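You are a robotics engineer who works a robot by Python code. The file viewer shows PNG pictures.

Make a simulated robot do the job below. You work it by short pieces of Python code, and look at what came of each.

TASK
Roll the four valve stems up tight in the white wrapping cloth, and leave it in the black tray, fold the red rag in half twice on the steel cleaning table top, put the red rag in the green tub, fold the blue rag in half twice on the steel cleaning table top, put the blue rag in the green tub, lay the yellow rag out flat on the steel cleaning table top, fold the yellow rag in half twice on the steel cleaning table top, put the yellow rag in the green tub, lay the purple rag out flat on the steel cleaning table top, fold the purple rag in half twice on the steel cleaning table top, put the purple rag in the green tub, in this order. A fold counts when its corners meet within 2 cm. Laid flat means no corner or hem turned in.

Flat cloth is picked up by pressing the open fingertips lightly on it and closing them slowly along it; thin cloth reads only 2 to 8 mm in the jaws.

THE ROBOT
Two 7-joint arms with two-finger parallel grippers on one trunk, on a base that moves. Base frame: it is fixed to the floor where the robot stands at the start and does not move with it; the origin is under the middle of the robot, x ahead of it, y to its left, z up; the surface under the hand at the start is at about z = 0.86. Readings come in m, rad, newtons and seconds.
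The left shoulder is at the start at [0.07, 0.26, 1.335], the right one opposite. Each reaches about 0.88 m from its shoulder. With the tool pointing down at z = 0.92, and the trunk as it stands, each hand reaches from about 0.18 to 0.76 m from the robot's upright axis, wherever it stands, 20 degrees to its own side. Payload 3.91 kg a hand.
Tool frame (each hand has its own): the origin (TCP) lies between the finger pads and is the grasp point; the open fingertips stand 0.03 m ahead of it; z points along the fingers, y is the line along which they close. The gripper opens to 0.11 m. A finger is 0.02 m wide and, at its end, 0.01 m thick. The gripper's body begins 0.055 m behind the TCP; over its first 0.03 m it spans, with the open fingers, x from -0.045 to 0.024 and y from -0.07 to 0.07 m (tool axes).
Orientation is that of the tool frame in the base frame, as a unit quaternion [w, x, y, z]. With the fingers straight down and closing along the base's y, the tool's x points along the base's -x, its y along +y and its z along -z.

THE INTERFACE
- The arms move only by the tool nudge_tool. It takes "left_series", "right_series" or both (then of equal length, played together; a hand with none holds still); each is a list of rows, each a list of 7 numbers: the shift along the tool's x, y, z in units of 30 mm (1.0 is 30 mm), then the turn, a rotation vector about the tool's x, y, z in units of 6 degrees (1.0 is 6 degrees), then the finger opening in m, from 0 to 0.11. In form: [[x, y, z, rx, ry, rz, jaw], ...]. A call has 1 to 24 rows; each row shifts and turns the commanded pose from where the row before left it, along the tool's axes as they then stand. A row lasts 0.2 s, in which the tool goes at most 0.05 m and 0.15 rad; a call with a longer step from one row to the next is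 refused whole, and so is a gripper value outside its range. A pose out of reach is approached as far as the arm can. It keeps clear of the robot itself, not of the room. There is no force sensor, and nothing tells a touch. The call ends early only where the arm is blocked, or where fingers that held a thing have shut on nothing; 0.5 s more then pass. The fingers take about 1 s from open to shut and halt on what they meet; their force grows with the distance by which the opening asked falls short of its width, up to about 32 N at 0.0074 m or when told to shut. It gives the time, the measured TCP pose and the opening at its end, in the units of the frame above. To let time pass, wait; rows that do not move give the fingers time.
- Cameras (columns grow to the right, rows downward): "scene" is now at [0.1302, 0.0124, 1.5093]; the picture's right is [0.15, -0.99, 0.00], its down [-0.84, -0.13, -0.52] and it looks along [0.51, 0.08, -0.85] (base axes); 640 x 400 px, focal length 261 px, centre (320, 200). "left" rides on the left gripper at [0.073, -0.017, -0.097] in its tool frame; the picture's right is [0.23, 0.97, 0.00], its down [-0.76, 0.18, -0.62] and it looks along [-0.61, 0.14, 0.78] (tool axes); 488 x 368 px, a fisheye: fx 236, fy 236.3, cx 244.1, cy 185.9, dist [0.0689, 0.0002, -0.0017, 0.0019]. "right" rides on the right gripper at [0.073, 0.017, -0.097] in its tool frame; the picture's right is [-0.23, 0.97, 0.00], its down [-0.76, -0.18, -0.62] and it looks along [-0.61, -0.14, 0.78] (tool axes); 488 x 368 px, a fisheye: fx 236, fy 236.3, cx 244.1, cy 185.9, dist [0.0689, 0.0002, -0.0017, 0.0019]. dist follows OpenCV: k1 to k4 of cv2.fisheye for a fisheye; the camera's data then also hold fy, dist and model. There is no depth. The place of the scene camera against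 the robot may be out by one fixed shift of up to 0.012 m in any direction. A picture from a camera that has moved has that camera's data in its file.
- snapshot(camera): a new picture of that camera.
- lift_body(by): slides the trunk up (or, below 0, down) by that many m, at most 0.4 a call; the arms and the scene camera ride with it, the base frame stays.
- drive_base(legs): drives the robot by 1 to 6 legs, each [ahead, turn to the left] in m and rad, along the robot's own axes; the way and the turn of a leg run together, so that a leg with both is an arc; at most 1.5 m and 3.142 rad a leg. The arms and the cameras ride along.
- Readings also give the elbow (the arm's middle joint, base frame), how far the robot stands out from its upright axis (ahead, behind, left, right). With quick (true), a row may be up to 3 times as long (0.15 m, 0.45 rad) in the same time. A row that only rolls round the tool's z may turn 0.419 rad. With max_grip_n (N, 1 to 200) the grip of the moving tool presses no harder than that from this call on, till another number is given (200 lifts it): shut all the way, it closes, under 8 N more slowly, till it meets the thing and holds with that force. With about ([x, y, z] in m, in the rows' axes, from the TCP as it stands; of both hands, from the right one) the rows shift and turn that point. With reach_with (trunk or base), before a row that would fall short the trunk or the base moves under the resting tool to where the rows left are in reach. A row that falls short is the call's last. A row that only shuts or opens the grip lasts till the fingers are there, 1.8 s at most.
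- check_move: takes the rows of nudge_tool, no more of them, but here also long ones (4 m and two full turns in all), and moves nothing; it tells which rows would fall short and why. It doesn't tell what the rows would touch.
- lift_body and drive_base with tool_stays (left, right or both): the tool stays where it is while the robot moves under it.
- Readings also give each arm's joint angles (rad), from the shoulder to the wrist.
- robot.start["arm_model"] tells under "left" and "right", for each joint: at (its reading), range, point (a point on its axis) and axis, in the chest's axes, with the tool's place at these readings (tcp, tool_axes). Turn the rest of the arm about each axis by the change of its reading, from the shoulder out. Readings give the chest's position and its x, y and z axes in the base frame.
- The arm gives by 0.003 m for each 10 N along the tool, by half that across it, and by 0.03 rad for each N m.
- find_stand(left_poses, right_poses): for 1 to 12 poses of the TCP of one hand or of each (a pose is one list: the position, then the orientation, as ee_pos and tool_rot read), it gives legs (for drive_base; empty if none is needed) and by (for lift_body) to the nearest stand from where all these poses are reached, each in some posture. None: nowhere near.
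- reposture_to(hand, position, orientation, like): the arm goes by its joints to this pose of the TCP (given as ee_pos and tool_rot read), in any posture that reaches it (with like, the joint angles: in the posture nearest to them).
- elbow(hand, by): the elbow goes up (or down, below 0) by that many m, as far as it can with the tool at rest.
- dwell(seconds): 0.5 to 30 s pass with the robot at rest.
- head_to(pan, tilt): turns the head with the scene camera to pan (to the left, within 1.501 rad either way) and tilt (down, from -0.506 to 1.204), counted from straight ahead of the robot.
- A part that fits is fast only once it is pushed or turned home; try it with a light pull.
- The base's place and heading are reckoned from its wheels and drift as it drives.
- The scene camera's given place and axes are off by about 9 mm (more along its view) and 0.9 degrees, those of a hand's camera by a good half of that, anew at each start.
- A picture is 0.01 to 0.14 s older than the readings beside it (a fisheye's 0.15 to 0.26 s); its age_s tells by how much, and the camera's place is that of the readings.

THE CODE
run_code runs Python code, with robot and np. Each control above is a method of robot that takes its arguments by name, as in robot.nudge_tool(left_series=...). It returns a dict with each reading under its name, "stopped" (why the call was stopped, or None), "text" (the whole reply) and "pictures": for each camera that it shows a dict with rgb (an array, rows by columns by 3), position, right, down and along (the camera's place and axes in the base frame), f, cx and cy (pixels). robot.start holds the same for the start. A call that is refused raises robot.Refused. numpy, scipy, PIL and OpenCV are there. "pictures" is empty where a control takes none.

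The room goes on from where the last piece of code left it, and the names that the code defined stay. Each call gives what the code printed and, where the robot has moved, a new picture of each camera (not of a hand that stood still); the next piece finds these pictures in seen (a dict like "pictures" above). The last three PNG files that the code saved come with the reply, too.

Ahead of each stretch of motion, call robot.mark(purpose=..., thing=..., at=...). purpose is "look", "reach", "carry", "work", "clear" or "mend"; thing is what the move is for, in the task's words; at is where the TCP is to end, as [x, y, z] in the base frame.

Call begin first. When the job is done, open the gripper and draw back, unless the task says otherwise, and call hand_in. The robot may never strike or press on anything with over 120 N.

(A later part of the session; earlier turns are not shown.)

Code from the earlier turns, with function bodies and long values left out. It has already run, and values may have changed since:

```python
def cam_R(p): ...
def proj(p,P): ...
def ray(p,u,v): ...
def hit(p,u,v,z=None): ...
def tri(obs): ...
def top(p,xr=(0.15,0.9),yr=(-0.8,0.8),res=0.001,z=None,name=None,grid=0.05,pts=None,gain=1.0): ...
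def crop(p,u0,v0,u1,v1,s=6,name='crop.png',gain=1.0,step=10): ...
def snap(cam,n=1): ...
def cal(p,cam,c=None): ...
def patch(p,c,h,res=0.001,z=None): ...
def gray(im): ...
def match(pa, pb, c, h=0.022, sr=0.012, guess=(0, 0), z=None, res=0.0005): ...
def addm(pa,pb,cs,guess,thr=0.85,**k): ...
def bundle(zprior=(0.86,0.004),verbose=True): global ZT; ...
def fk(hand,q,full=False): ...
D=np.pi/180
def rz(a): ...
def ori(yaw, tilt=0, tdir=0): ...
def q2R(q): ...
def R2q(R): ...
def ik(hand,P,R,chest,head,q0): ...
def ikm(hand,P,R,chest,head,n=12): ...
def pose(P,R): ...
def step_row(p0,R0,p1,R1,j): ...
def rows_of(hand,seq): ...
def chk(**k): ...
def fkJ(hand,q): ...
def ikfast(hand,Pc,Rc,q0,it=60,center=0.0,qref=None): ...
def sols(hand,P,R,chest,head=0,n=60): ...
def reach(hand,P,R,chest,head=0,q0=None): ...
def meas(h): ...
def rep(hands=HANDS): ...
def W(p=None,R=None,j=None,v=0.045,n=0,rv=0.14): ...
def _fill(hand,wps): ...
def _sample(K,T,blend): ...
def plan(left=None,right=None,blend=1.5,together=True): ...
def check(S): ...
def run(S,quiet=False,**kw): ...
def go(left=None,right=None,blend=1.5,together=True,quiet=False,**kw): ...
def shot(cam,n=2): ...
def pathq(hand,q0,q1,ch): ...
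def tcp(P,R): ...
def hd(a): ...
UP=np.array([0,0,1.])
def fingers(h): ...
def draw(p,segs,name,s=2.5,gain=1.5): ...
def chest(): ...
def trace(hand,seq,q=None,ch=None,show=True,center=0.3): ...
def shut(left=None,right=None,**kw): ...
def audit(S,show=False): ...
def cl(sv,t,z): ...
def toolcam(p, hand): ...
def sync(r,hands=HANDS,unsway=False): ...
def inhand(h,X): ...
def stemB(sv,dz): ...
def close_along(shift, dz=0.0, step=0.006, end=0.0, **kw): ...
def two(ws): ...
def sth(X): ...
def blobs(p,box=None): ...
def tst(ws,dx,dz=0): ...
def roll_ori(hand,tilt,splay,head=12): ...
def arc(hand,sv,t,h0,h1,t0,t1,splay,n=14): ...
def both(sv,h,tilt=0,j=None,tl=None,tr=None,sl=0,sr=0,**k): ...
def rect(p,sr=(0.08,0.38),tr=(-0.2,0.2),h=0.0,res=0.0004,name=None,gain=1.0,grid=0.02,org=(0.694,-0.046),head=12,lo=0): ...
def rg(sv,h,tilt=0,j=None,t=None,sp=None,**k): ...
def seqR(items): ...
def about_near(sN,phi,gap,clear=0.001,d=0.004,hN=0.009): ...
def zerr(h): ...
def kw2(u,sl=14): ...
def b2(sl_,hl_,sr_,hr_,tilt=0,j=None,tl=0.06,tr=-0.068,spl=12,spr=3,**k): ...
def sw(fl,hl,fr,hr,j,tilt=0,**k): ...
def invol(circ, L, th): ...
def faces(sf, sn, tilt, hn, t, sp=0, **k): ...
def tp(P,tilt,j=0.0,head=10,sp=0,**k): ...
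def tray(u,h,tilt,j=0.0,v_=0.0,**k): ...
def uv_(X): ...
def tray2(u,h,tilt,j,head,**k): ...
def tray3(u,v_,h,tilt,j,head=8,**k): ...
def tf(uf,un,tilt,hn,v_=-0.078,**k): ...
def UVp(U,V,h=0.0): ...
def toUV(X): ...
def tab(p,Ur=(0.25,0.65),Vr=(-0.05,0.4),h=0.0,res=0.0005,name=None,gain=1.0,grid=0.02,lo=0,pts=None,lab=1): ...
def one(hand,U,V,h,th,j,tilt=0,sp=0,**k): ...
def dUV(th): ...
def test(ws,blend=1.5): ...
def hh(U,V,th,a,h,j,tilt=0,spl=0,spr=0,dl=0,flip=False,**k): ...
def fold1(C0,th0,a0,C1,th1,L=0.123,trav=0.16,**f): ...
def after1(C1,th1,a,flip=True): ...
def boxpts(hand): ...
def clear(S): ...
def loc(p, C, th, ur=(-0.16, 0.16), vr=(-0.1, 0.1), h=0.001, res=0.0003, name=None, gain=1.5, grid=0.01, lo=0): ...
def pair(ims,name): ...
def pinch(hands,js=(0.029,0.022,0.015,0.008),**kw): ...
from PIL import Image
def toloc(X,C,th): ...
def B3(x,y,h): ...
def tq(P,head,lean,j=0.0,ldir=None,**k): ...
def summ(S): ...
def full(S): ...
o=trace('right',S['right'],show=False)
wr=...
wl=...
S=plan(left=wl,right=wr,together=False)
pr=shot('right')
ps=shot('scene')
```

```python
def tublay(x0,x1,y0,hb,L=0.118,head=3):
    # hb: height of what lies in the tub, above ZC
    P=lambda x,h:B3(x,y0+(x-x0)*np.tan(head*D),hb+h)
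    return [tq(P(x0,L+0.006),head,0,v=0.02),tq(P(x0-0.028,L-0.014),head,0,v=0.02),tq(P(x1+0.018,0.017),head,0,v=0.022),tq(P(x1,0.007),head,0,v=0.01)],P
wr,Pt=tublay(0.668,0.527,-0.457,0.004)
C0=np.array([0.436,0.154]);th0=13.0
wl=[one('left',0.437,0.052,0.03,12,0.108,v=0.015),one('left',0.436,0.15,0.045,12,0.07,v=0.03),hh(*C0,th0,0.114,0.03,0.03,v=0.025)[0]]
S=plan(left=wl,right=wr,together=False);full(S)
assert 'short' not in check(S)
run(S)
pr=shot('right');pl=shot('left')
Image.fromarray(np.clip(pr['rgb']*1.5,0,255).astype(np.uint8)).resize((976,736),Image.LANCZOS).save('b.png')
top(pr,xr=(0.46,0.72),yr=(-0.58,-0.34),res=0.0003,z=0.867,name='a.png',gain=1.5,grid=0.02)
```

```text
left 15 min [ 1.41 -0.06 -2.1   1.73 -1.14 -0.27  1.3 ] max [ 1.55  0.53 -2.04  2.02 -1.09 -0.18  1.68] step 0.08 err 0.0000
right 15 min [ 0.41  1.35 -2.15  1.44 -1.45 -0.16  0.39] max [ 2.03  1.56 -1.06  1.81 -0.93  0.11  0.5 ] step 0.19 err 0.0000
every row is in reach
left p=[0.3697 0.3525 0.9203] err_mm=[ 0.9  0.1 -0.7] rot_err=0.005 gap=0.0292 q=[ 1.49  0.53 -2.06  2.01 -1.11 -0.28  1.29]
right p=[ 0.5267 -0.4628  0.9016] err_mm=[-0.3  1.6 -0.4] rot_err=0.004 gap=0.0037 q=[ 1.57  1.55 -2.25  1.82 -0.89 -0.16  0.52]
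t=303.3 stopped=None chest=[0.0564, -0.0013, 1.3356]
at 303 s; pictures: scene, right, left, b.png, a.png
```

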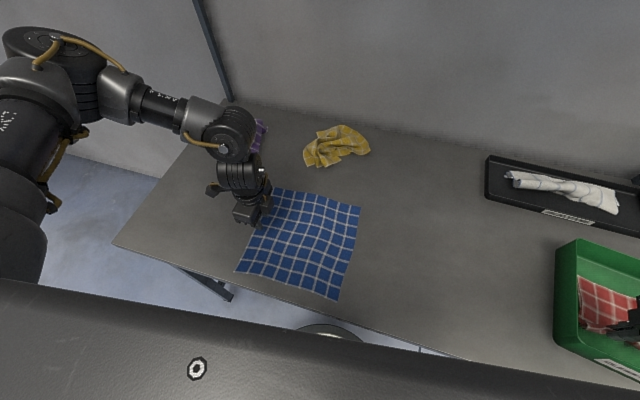

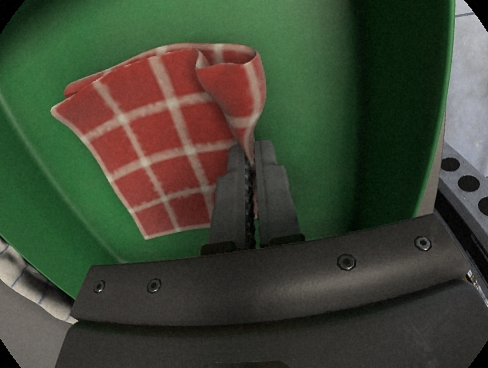

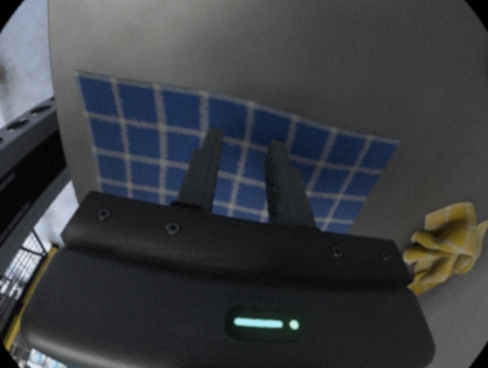

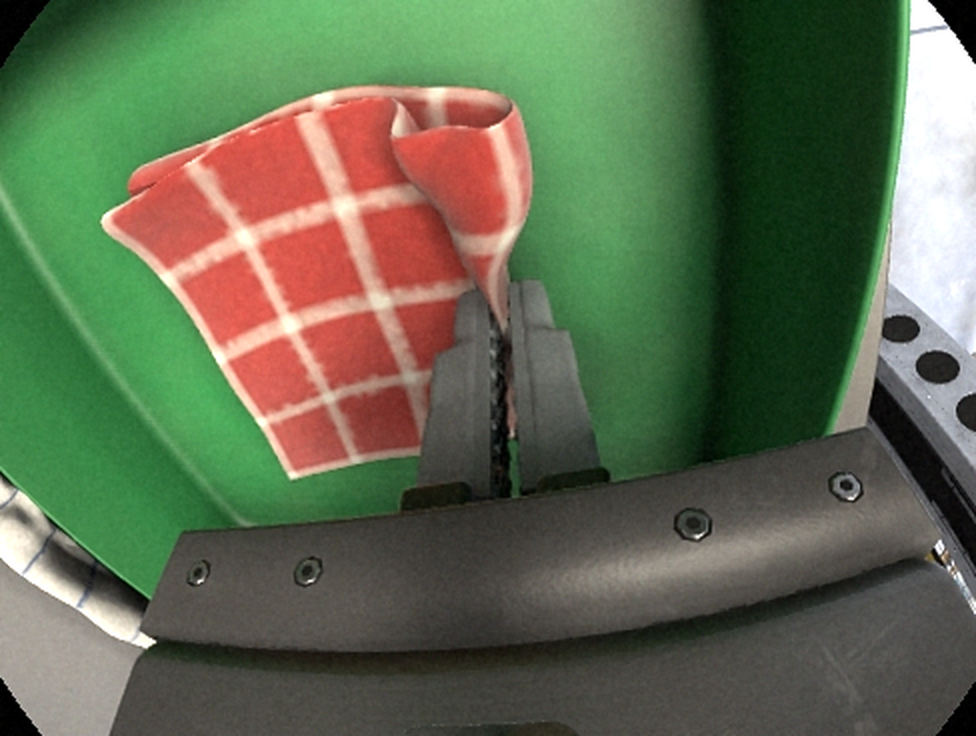

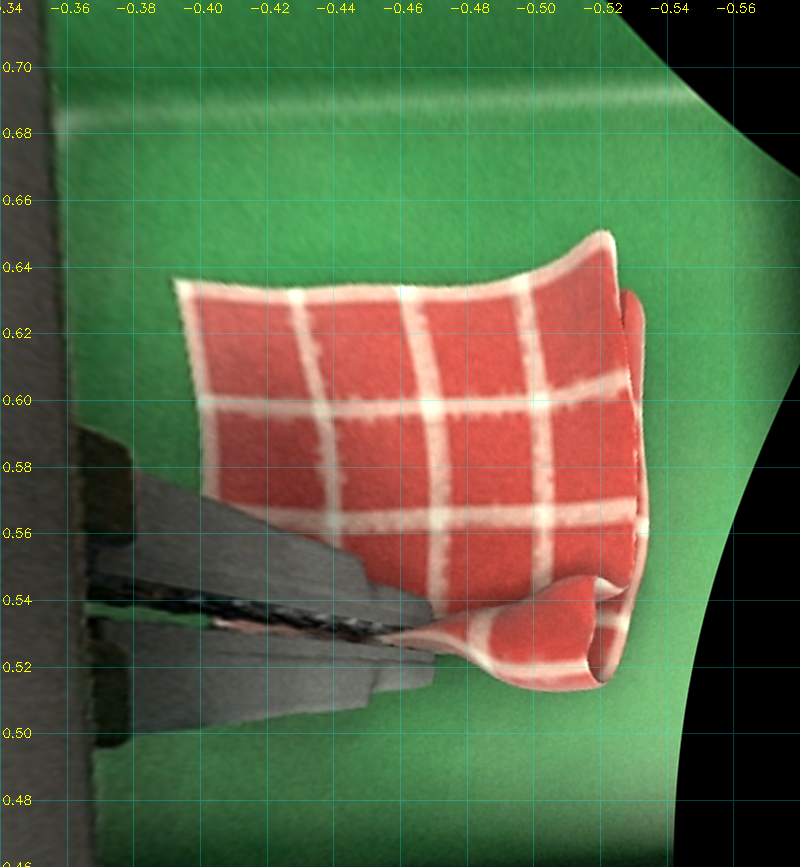

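```python
wr=[tq(Pt(0.522,0.008),3,0,j=0.012,n=1.5),tq(Pt(0.509,0.012),3,0,j=0.026,n=2.5),tq(Pt(0.511,0.045),3,0,j=0.026,v=0.02),tq(B3(0.55,-0.44,0.10),6,0,j=0.03,v=0.03)]
S=plan(right=wr);full(S)
assert 'short' not in check(S)
robot.mark(purpose='clear',thing='red rag',at=[0.55,-0.44,0.991])
run(S)
pr=shot('right');ps=shot('scene')
Image.fromarray(np.clip(pr['rgb']*1.5,0,255).astype(np.uint8)).resize((976,736),Image.LANCZOS).save('b.png')
top(pr,xr=(0.46,0.72),yr=(-0.58,-0.34),res=0.0003,z=0.867,name='a.png',gain=1.5,grid=0.02)
a=tab(pl,Ur=(0.27,0.61),Vr=(0.16,0.34),res=0.0004,gain=1.8,grid=0.01,lab=2)
b=tab(ps,Ur=(0.27,0.61),Vr=(-0.02,0.34),res=0.0004,gain=1.5,grid=0.01,lab=2)
pair([a,b],'c.png')
```

```text
right 10 min [ 0.14  1.56 -1.77  1.81 -1.22 -0.17  0.51] max [ 1.09  1.66 -0.5   1.94 -0.88 -0.09  0.59] step 0.26 err 0.0000
every row is in reach
right p=[ 0.549  -0.4389  0.9907] err_mm=[-1.   1.1 -0.3] rot_err=0.007 gap=0.0296 q=[ 1.69  1.59 -1.99  1.93 -1.29 -0.11  0.59]
t=305.8 stopped=None chest=[0.0561, -0.0015, 1.3356]
at 306 s; pictures: scene, right, b.png, a.png, c.png
```

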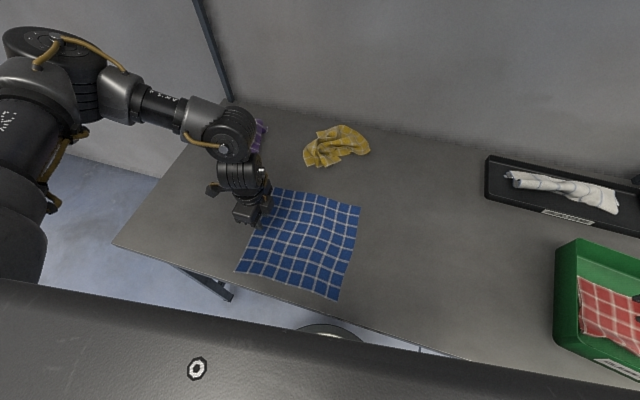

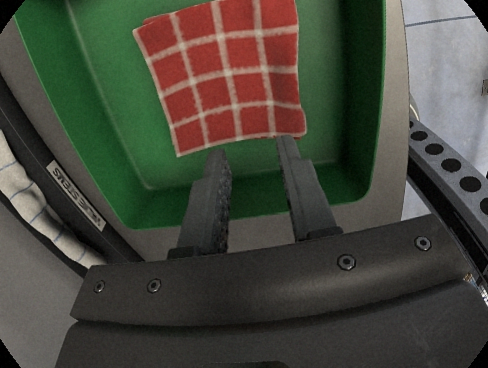

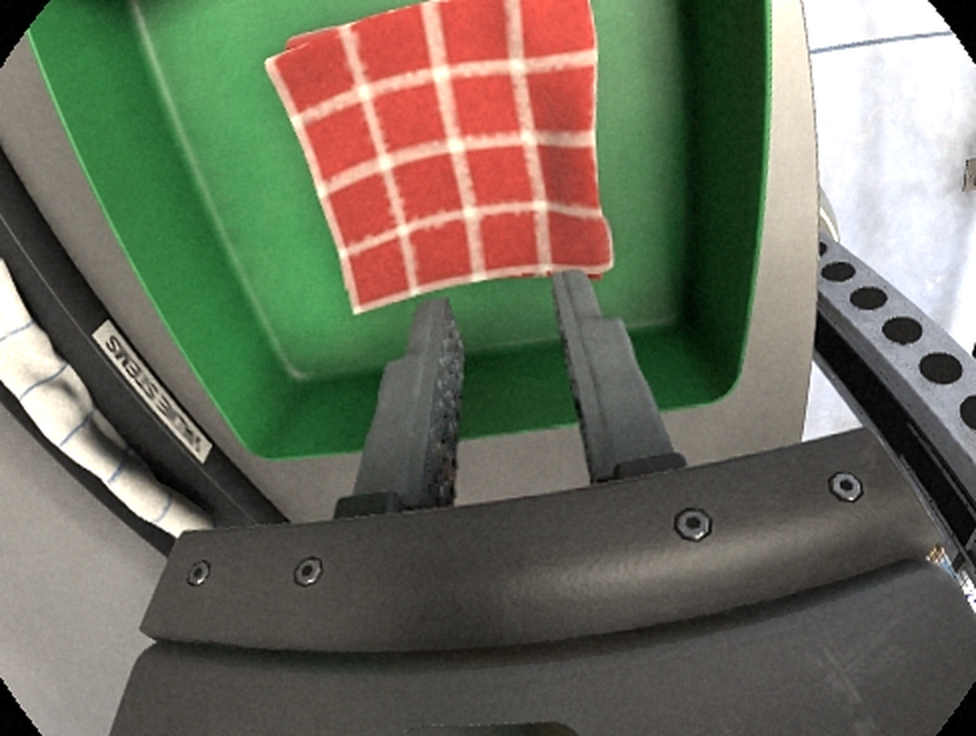

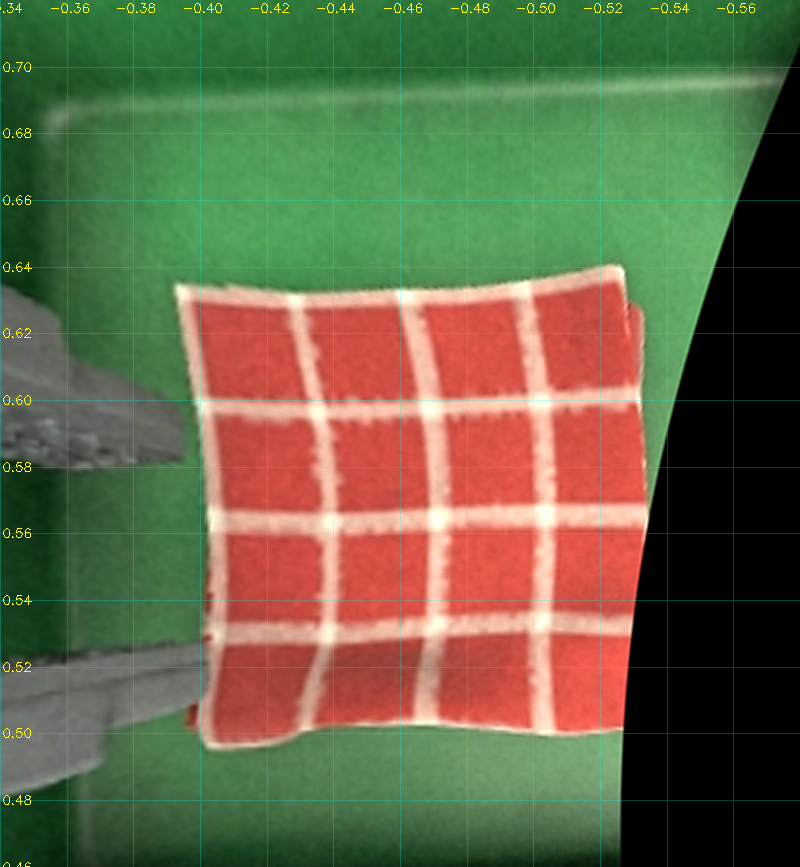

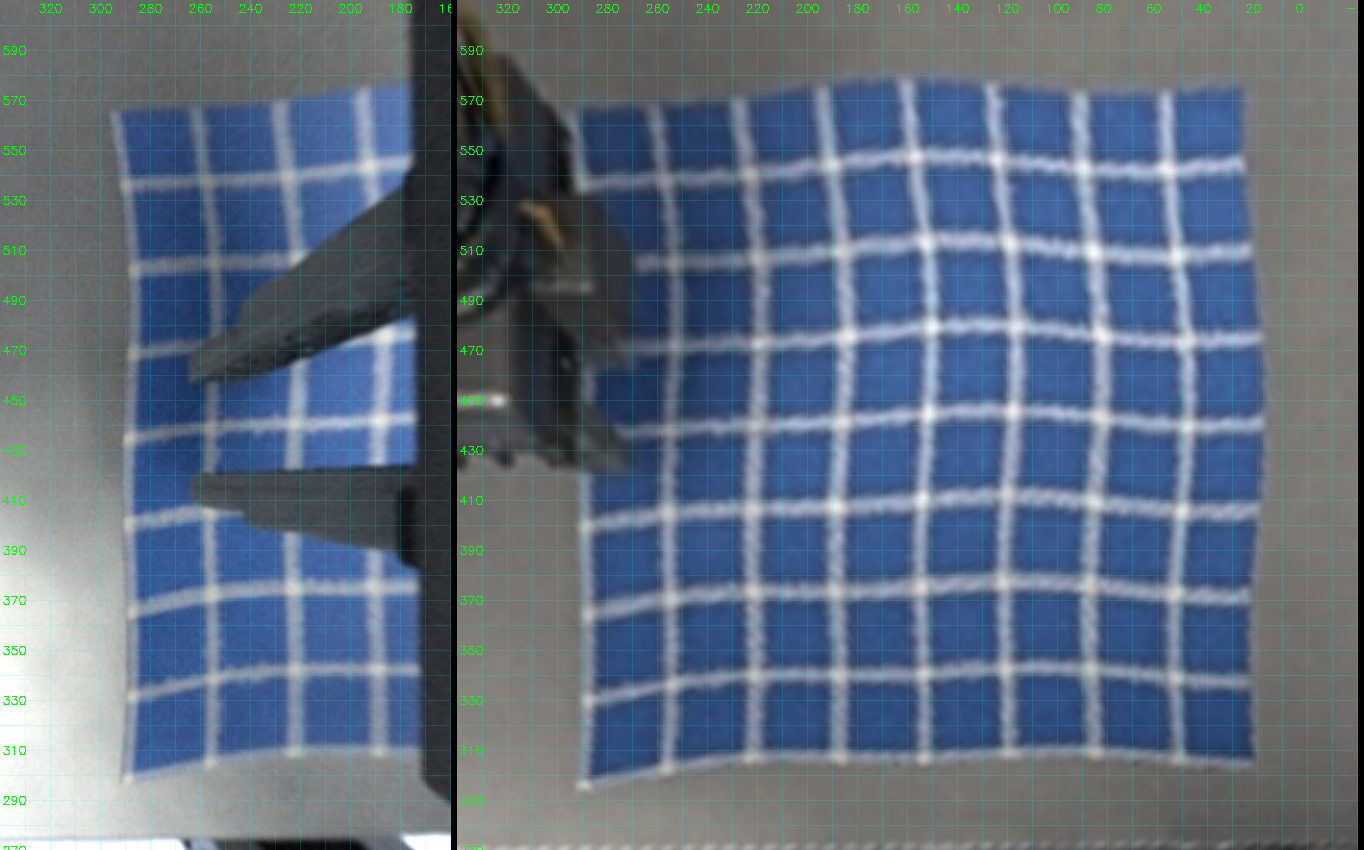

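```python
C0=np.array([0.436,0.152]);th0=12.9;a0=0.115
def yw(P,yaw,j,**k):
    R=ori(yaw);return W(tcp(P,R),R,j,**k)
wr=[yw(B3(0.585,-0.30,0.105),125,0.03,v=0.04,rv=0.145),yw(B3(0.52,-0.07,0.09),200,0.03,v=0.04,rv=0.145),hh(*C0,th0,a0,0.03,0.03,flip=True,v=0.03,rv=0.145)[1]]
S=plan(right=wr);full(S);print(clear(S).min())
assert 'short' not in check(S)
robot.mark(purpose='reach',thing='blue rag',at=[float(x) for x in S['right'][-1][0]-UP*0.03])
run(S)
pr=shot('right')
a=tab(pr,Ur=(0.27,0.61),Vr=(-0.02,0.16),res=0.0004,gain=1.8,grid=0.01,lab=2)
b=tab(pr,Ur=(0.39,0.49),Vr=(-0.01,0.09),res=0.00012,gain=1.8,grid=0.005,lab=2)
pair([a,b],'c.png')
```

```text
right 25 min [ 1.24 -0.07 -2.12  1.8  -1.36 -0.21 -1.16] max [ 1.68  1.56 -1.51  2.18 -1.08 -0.11  0.57] step 0.15 err 0.0000
every row is in reach
0.088
right p=[0.4204 0.1284 0.9203] err_mm=[-0.1  1.2 -0.7] rot_err=0.004 gap=0.0296 q=[ 1.46 -0.05 -2.01  1.79 -1.16 -0.2  -1.18]
t=311.9 stopped=None chest=[0.0564, -0.0013, 1.3348]
at 312 s; pictures: scene, right, c.png
```

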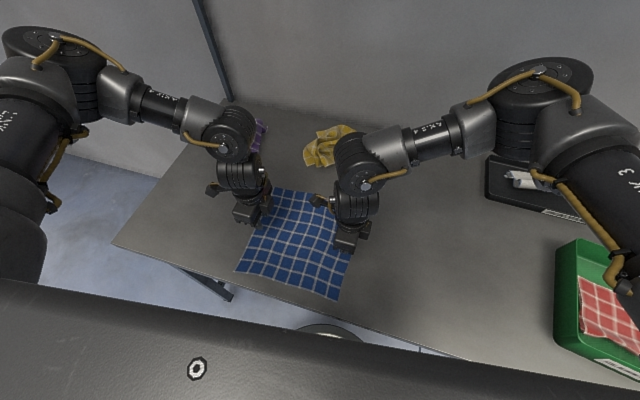

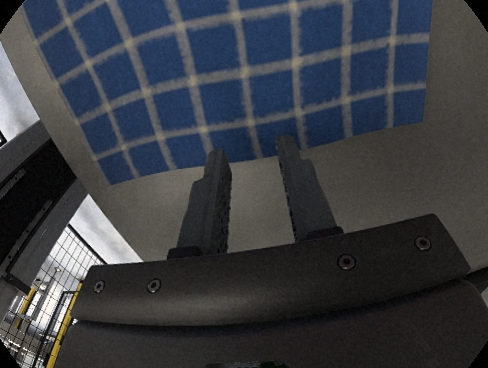

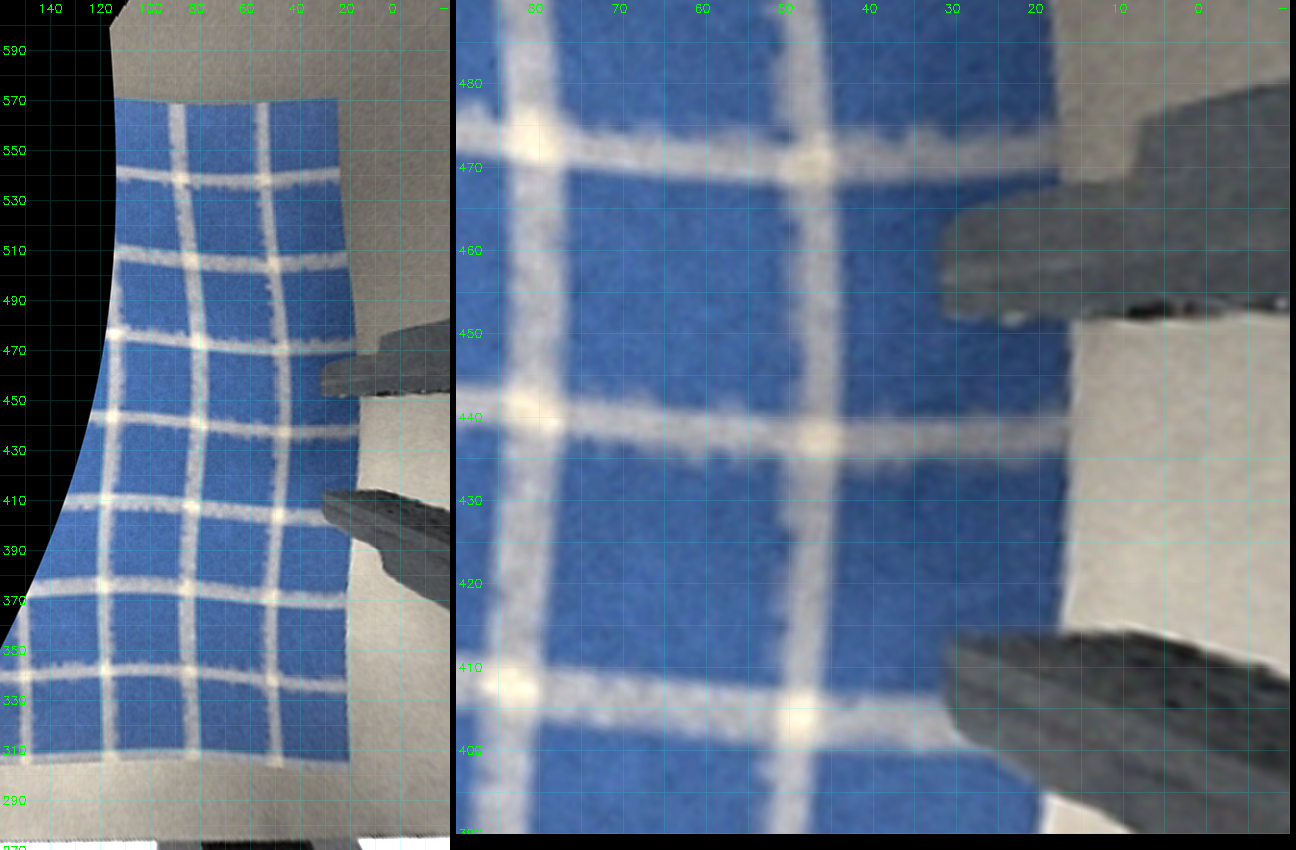

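```python
C0=np.array([0.4345,0.1525]);th0=12.3;a0=0.115
robot.mark(purpose='reach',thing='blue rag',at=[float(x) for x in hh(*C0,th0,a0,-0.0015,0.03,flip=True)[1]['p']])
ws=[hh(*C0,th0,a0,0.010,0.03,flip=True,v=0.012),hh(*C0,th0,a0,-0.0015,0.03,flip=True,v=0.005)]
go(**two(ws))
pinch(['left','right'],js=(0.024,0.018,0.012,0.006))
pr=shot('right');pl=shot('left');ps=shot('scene')
a=tab(pl,Ur=(0.27,0.61),Vr=(0.16,0.34),res=0.0004,gain=1.8,grid=0.01,lab=2)
b=tab(pr,Ur=(0.27,0.61),Vr=(-0.02,0.16),res=0.0004,gain=1.8,grid=0.01,lab=2)
pair([a,b],'c.png')
C1=np.array([0.51,-0.012]);th1=-42
ws=fold1(C0,th0,a0,C1,th1,L=0.121,trav=0.16,flip=True);S=test(ws);print(clear(S).min())
```

```text
left p=[0.3697 0.352  0.8916] err_mm=[0.9 0.1 2.1] rot_err=0.006 gap=0.0292 q=[ 1.42  0.52 -2.07  1.94 -1.07 -0.32  1.23]
right p=[0.4179 0.1283 0.8914] err_mm=[0.1 1.2 1.9] rot_err=0.003 gap=0.0296 q=[ 1.4  -0.06 -2.05  1.73 -1.13 -0.23 -1.22]
t=313.4 stopped=None chest=[0.0551, -0.0018, 1.3351]
left p=[0.3693 0.3514 0.8917] err_mm=[ 0.5 -0.5  2.2] rot_err=0.007 gap=0.0024 q=[ 1.42  0.52 -2.07  1.94 -1.07 -0.32  1.22]
right p=[0.4179 0.1289 0.8916] err_mm=[0.1 1.8 2.1] rot_err=0.003 gap=0.0024 q=[ 1.41 -0.07 -2.06  1.73 -1.12 -0.23 -1.22]
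t=316.1 stopped=None chest=[0.0552, -0.0016, 1.3358]
left rows 23 min elbow 0.92 max step 0.15 max err 0.0000 q2min -0.19 q5min -1.15
right rows 23 min elbow 1.74 max step 0.16 max err 0.0000 q2min -0.27 q5min -1.11
every row is in reach
left q7 range 0.07 1.35 q4 max 2.14 end [ 1.38 -0.19 -1.99  0.92 -1.15  0.08  0.07]
right q7 range -1.21 0.33 q4 max 2.21 end [ 1.44  0.2  -2.14  2.08 -1.1  -0.4  -0.23]
0.069
at 316 s; pictures: scene, right, left, c.png
```

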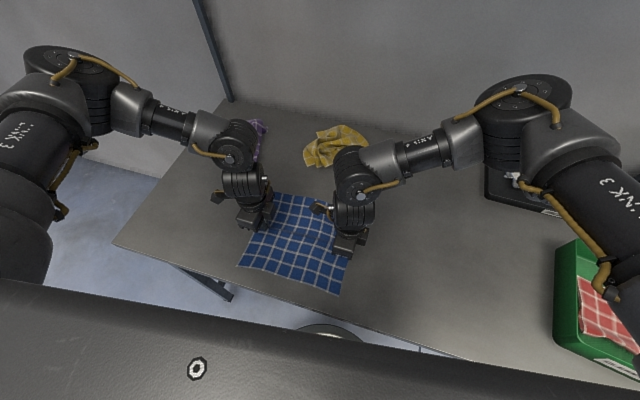

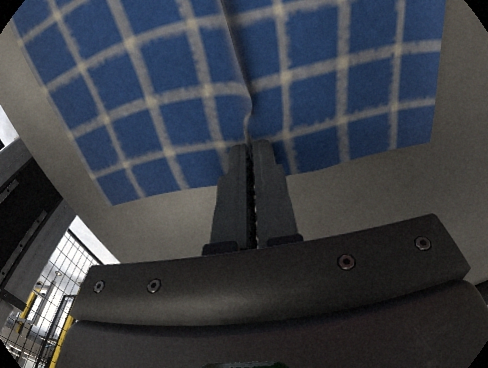

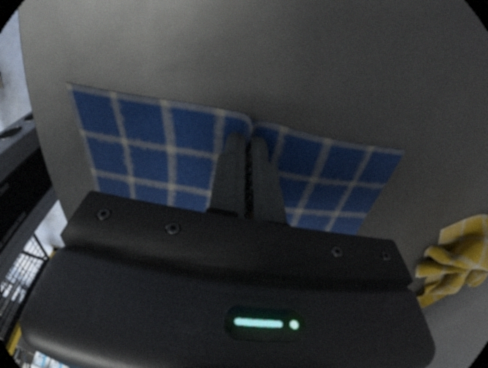

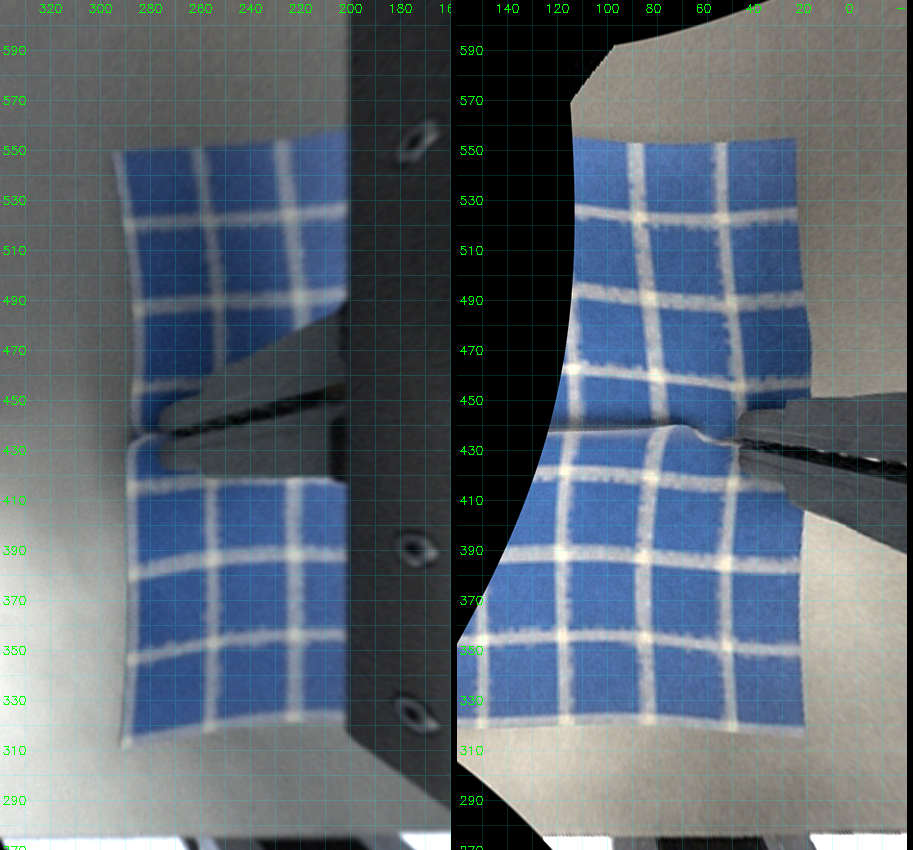

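```python
robot.mark(purpose='work',thing='blue rag',at=[float(x) for x in ws[-1][1]['p']])
run(S)
pr=shot('right');pl=shot('left');ps=shot('scene')
a=loc(pl,C1,th1,ur=(-0.16,0.04),vr=(0.0,0.17),res=0.0003,gain=1.8)
b=loc(pr,C1,th1,ur=(-0.16,0.04),vr=(-0.17,0.0),res=0.0003,gain=1.8)
pair([a,b],'a.png')
loc(ps,C1,th1,ur=(-0.16,0.04),vr=(-0.17,0.17),res=0.0003,gain=1.6,name='b.png');
```

```text
left p=[0.5795 0.1804 0.8964] err_mm=[ 0.5 -0.1 -0.6] rot_err=0.005 gap=0.0024 q=[ 1.44 -0.2  -2.12  0.98 -1.06  0.17  0.16]
right p=[0.4245 0.0091 0.8961] err_mm=[ 0.8  1.  -0.9] rot_err=0.004 gap=0.0024 q=[ 1.45  0.19 -2.16  2.08 -1.08 -0.39 -0.22]
t=321.1 stopped=None chest=[0.0564, -0.0014, 1.3337]
at 321 s; pictures: scene, right, left, a.png, b.png
```

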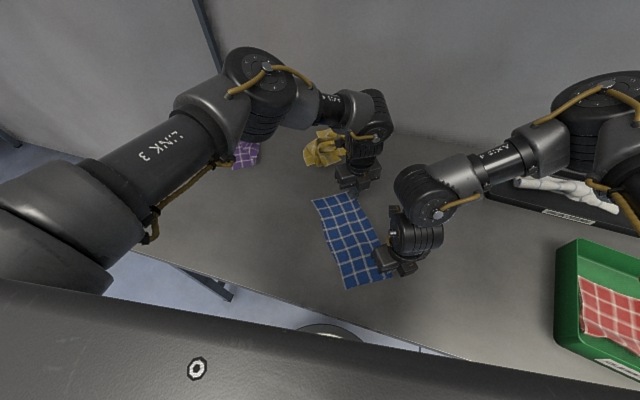

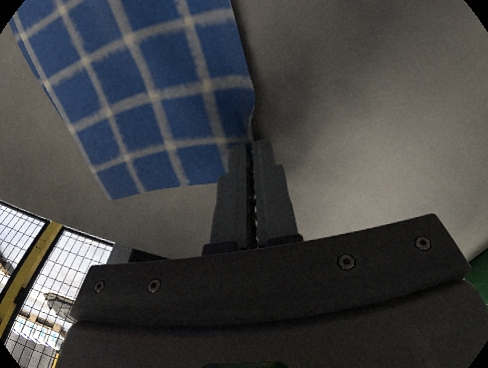

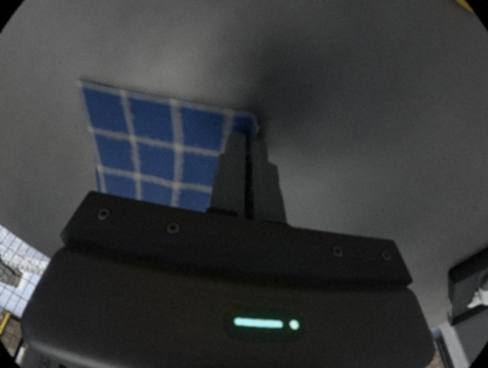

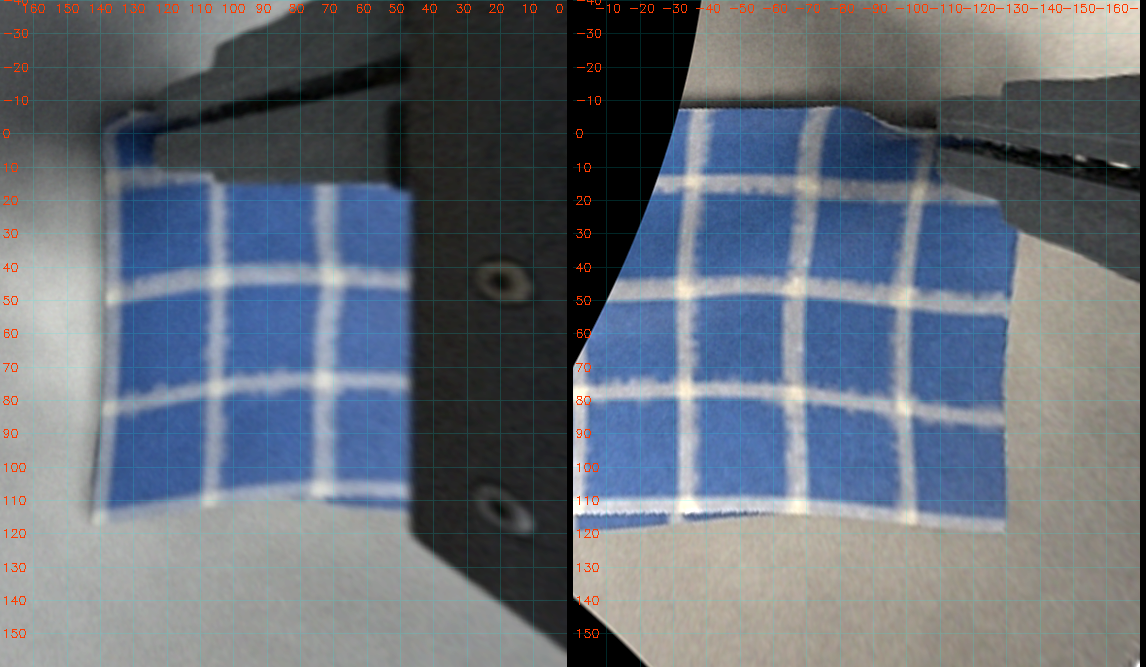

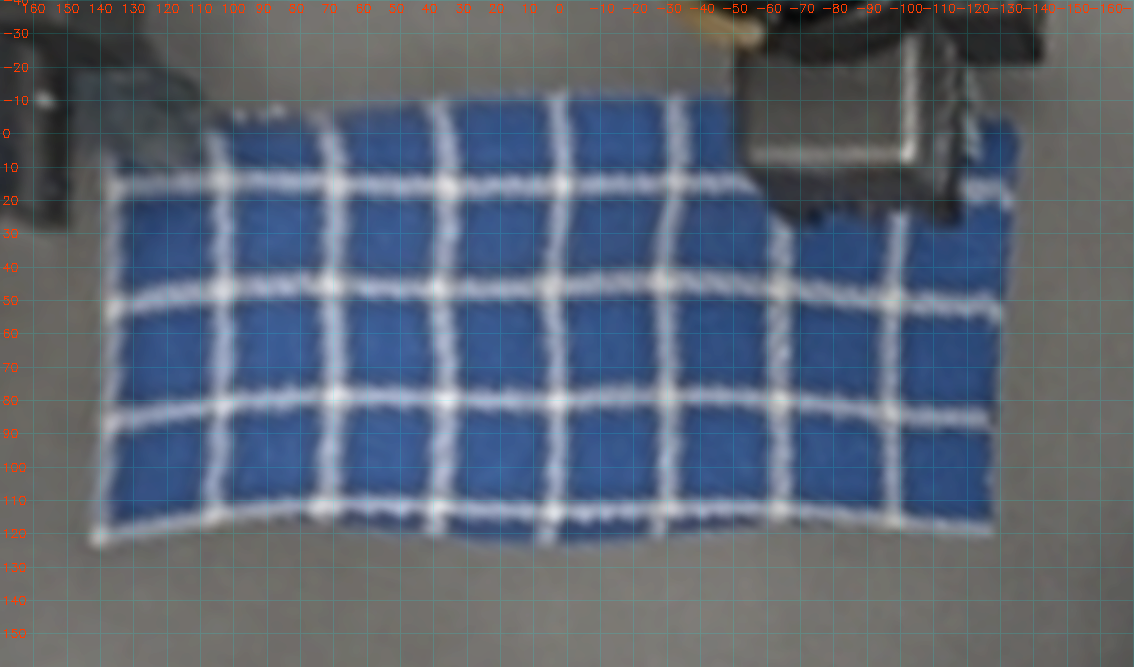

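```python
ws,C2,th2=after1(C1,th1,a0+0.001)
S=test(ws);print(clear(S).min())
robot.mark(purpose='reach',thing='blue rag',at=[float(x) for x in ws[-1][1]['p']])
run(S)
pr=shot('right');pl=shot('left');ps=shot('scene')
a=loc(pl,C2,th2,ur=(-0.16,0.16),vr=(-0.01,0.10),res=0.0003,gain=1.8)
b=loc(pr,C2,th2,ur=(-0.16,0.16),vr=(-0.10,0.01),res=0.0003,gain=1.8)
c=loc(ps,C2,th2,ur=(-0.16,0.16),vr=(-0.10,0.10),res=0.0003,gain=1.6)
pair([a,b,c],'a.png');print(C2,th2)
```

```text
left rows 18 min elbow 0.86 max step 0.20 max err 0.0000 q2min -0.22 q5min -1.16
right rows 18 min elbow 1.72 max step 0.12 max err 0.0000 q2min 0.20 q5min -1.09
every row is in reach
left q7 range 0.06 2.21 q4 max 1.91 end [ 1.43  0.12 -1.97  1.91 -1.09 -0.36  2.21]
right q7 range -0.25 0.99 q4 max 2.16 end [ 1.46  0.22 -1.97  1.72 -1.04 -0.08  0.99]
0.026
left p=[0.4232 0.1656 0.9218] err_mm=[ 0.8  0.2 -0.8] rot_err=0.003 gap=0.0303 q=[ 1.34  0.15 -1.84  1.89 -1.22 -0.41  2.17]
right p=[0.5004 0.0952 0.9222] err_mm=[-0.4  0.4 -0.4] rot_err=0.005 gap=0.0303 q=[ 1.43  0.23 -1.92  1.71 -1.09 -0.1   0.97]
t=326.0 stopped=None chest=[0.0563, -0.0012, 1.335]
[0.4786 0.0313] 48
at 326 s; pictures: scene, right, left, a.png
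```

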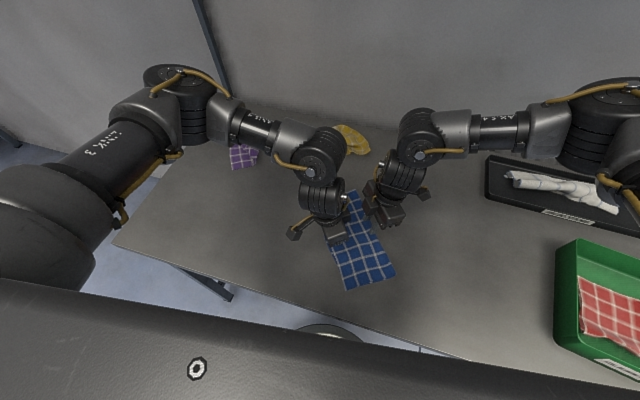

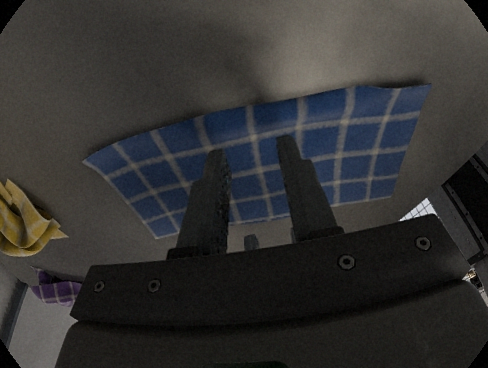

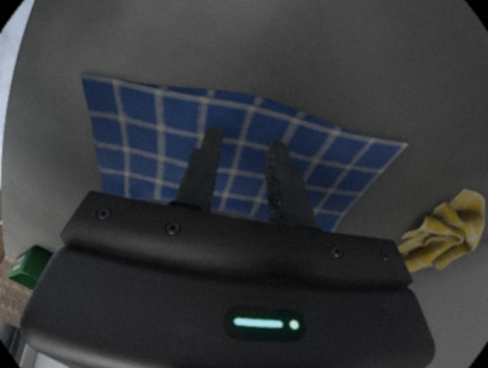

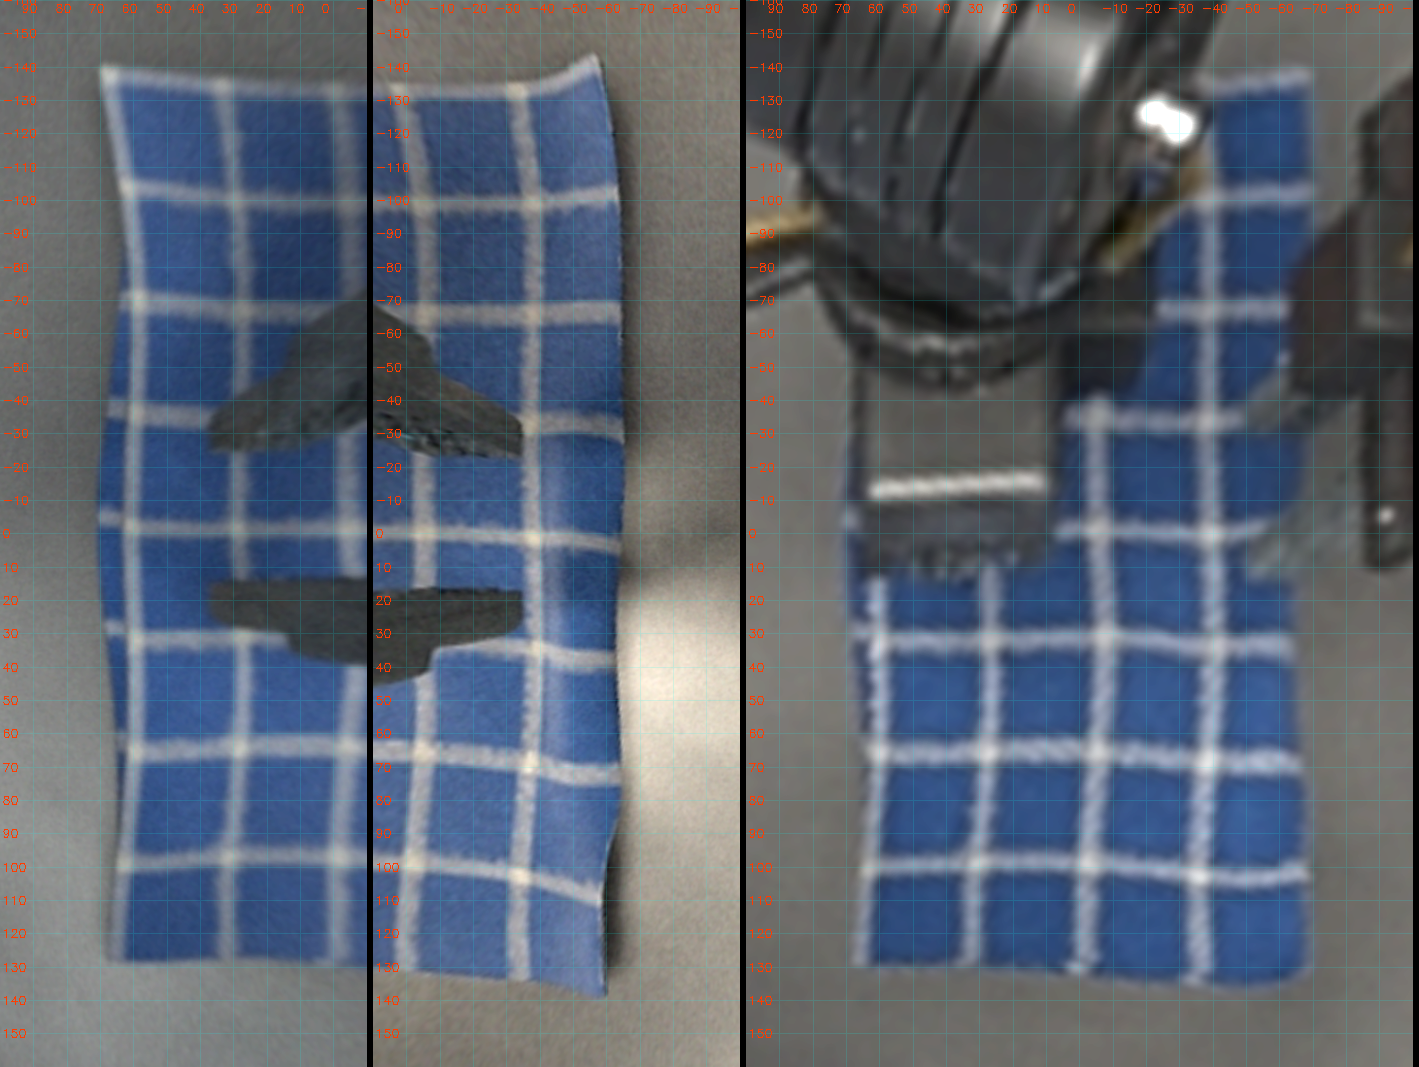

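```python
C2b=C2+0.0*dUV(th2)+(-0.001)*dUV(th2+90);th2b=46.0;a2=0.046
ws=[hh(*C2b,th2b,a2,0.014,0.034,spl=10,spr=10,v=0.012),hh(*C2b,th2b,a2,0.001,0.034,spl=10,spr=10,v=0.005)]
S=plan(**two(ws));print(clear(S).min(),check(S))
robot.mark(purpose='reach',thing='blue rag',at=[float(x) for x in ws[-1][1]['p']])
run(S)
pinch(['left','right'],js=(0.027,0.020,0.013,0.007))
pr=shot('right');pl=shot('left');ps=shot('scene')
a=loc(pl,C2,th2,ur=(-0.16,0.16),vr=(-0.01,0.10),res=0.0003,gain=1.8)
b=loc(pr,C2,th2,ur=(-0.16,0.16),vr=(-0.10,0.01),res=0.0003,gain=1.8)
c=loc(ps,C2,th2,ur=(-0.16,0.16),vr=(-0.10,0.10),res=0.0003,gain=1.6)
pair([a,b,c],'a.png')
C3=C2b+0.105*dUV(th2)
ws=fold1(C2b,th2b,a2,C3,th2b,L=0.121,spl=10,spr=10);S=test(ws);print(clear(S).min())
```

```text
0.033 every row is in reach
left p=[0.4261 0.1655 0.8936] err_mm=[0.6 0.5 2.1] rot_err=0.005 gap=0.0333 q=[ 1.28  0.16 -1.86  1.82 -1.15 -0.45  2.03]
right p=[0.4989 0.0947 0.8929] err_mm=[-0.3  0.8  1.4] rot_err=0.004 gap=0.0330 q=[ 1.36  0.23 -1.93  1.65 -1.04 -0.14  0.94]
t=327.6 stopped=None chest=[0.0551, -0.0014, 1.3353]
left p=[0.4258 0.1648 0.8937] err_mm=[ 0.3 -0.2  2.2] rot_err=0.007 gap=0.0034 q=[ 1.28  0.16 -1.86  1.82 -1.15 -0.45  2.03]
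right p=[0.498  0.0947 0.8929] err_mm=[-1.2  0.8  1.4] rot_err=0.007 gap=0.0024 q=[ 1.36  0.23 -1.93  1.66 -1.04 -0.14  0.95]
t=330.5 stopped=None chest=[0.0554, -0.0016, 1.335]
left rows 17 min elbow 1.59 max step 0.12 max err 0.0000 q2min 0.02 q5min -1.09
right rows 17 min elbow 1.13 max step 0.15 max err 0.0000 q2min 0.02 q5min -1.05
every row is in reach
left q7 range 1.72 2.52 q4 max 2.16 end [ 1.34  0.27 -1.85  1.59 -1.05 -0.26  1.72]
right q7 range 0.70 1.28 q4 max 2.06 end [ 1.38  0.02 -1.93  1.13 -1.05  0.11  0.7 ]
0.033
at 331 s; pictures: scene, right, left, a.png
```

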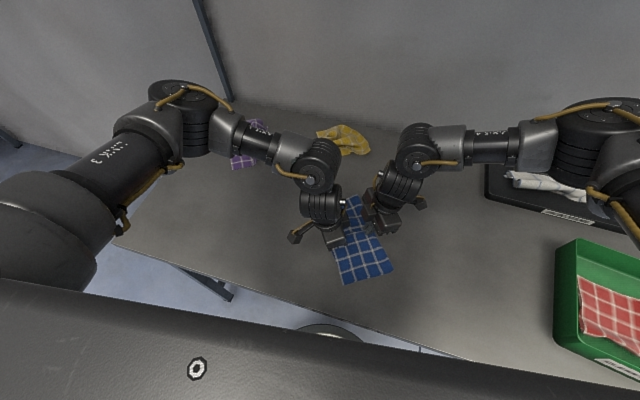

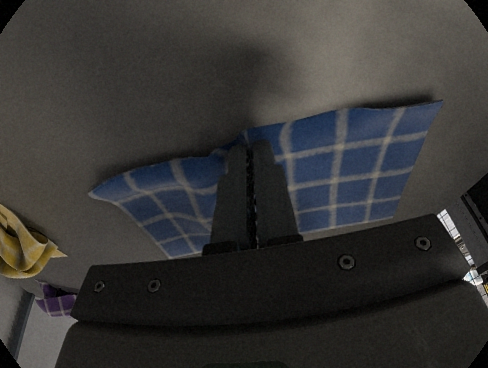

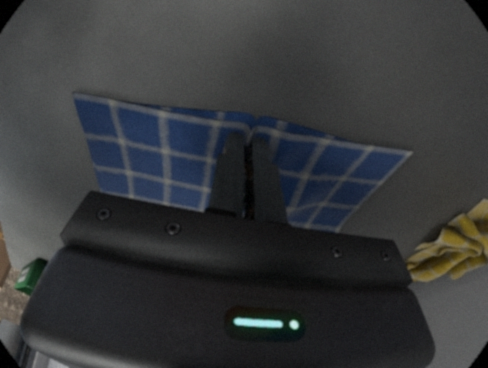

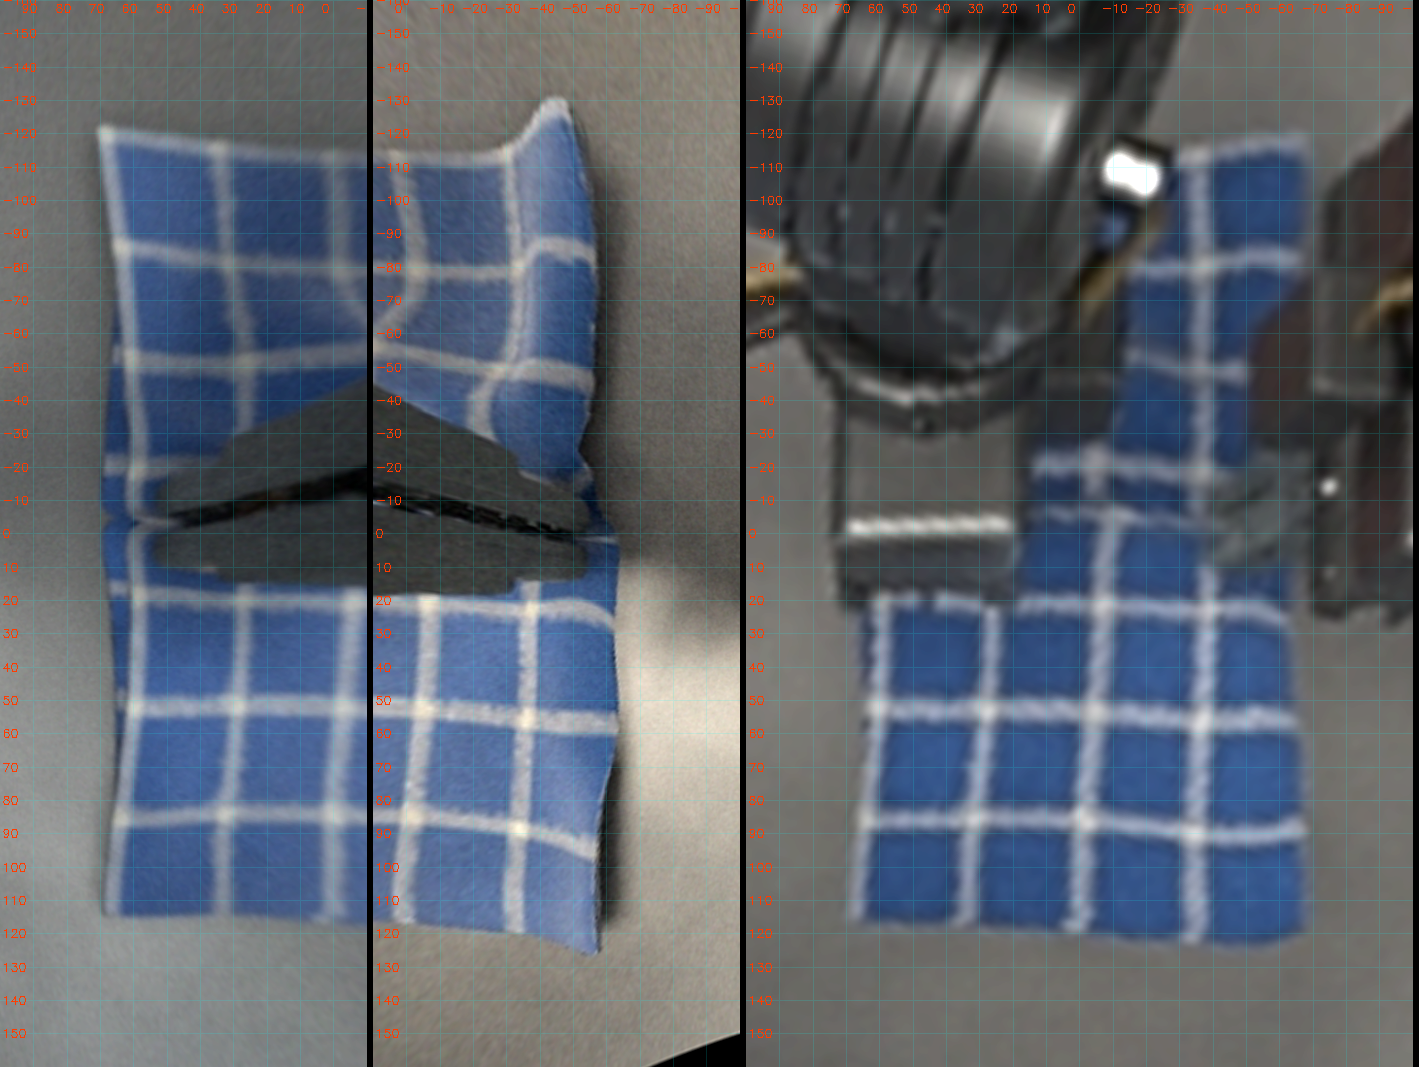

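```python
robot.mark(purpose='work',thing='blue rag',at=[float(x) for x in ws[-1][1]['p']])
run(S)
def look2(C,th,ur=(-0.16,0.04),name='a.png',w=0.10,res=0.00025):
    global pr,pl,ps
    pr=shot('right');pl=shot('left');ps=shot('scene')
    a=loc(pl,C,th,ur=ur,vr=(-0.01,w),res=res,gain=1.8)
    b=loc(pr,C,th,ur=ur,vr=(-w,0.01),res=res,gain=1.8)
    c=loc(ps,C,th,ur=ur,vr=(-w,w),res=res,gain=1.6)
    pair([a,b,c],name)
look2(C3,th2b)
```

```text
left p=[0.4958 0.2434 0.8973] err_mm=[ 0.8 -0.3  0.8] rot_err=0.008 gap=0.0031 q=[ 1.38  0.26 -1.93  1.61 -0.99 -0.24  1.75]
right p=[0.5688 0.1727 0.8982] err_mm=[-1.4  1.5  1.7] rot_err=0.003 gap=0.0020 q=[ 1.39  0.02 -1.94  1.14 -1.04  0.12  0.72]
t=334.3 stopped=None chest=[0.0555, -0.0016, 1.3347]
at 334 s; pictures: scene, right, left, a.png
```

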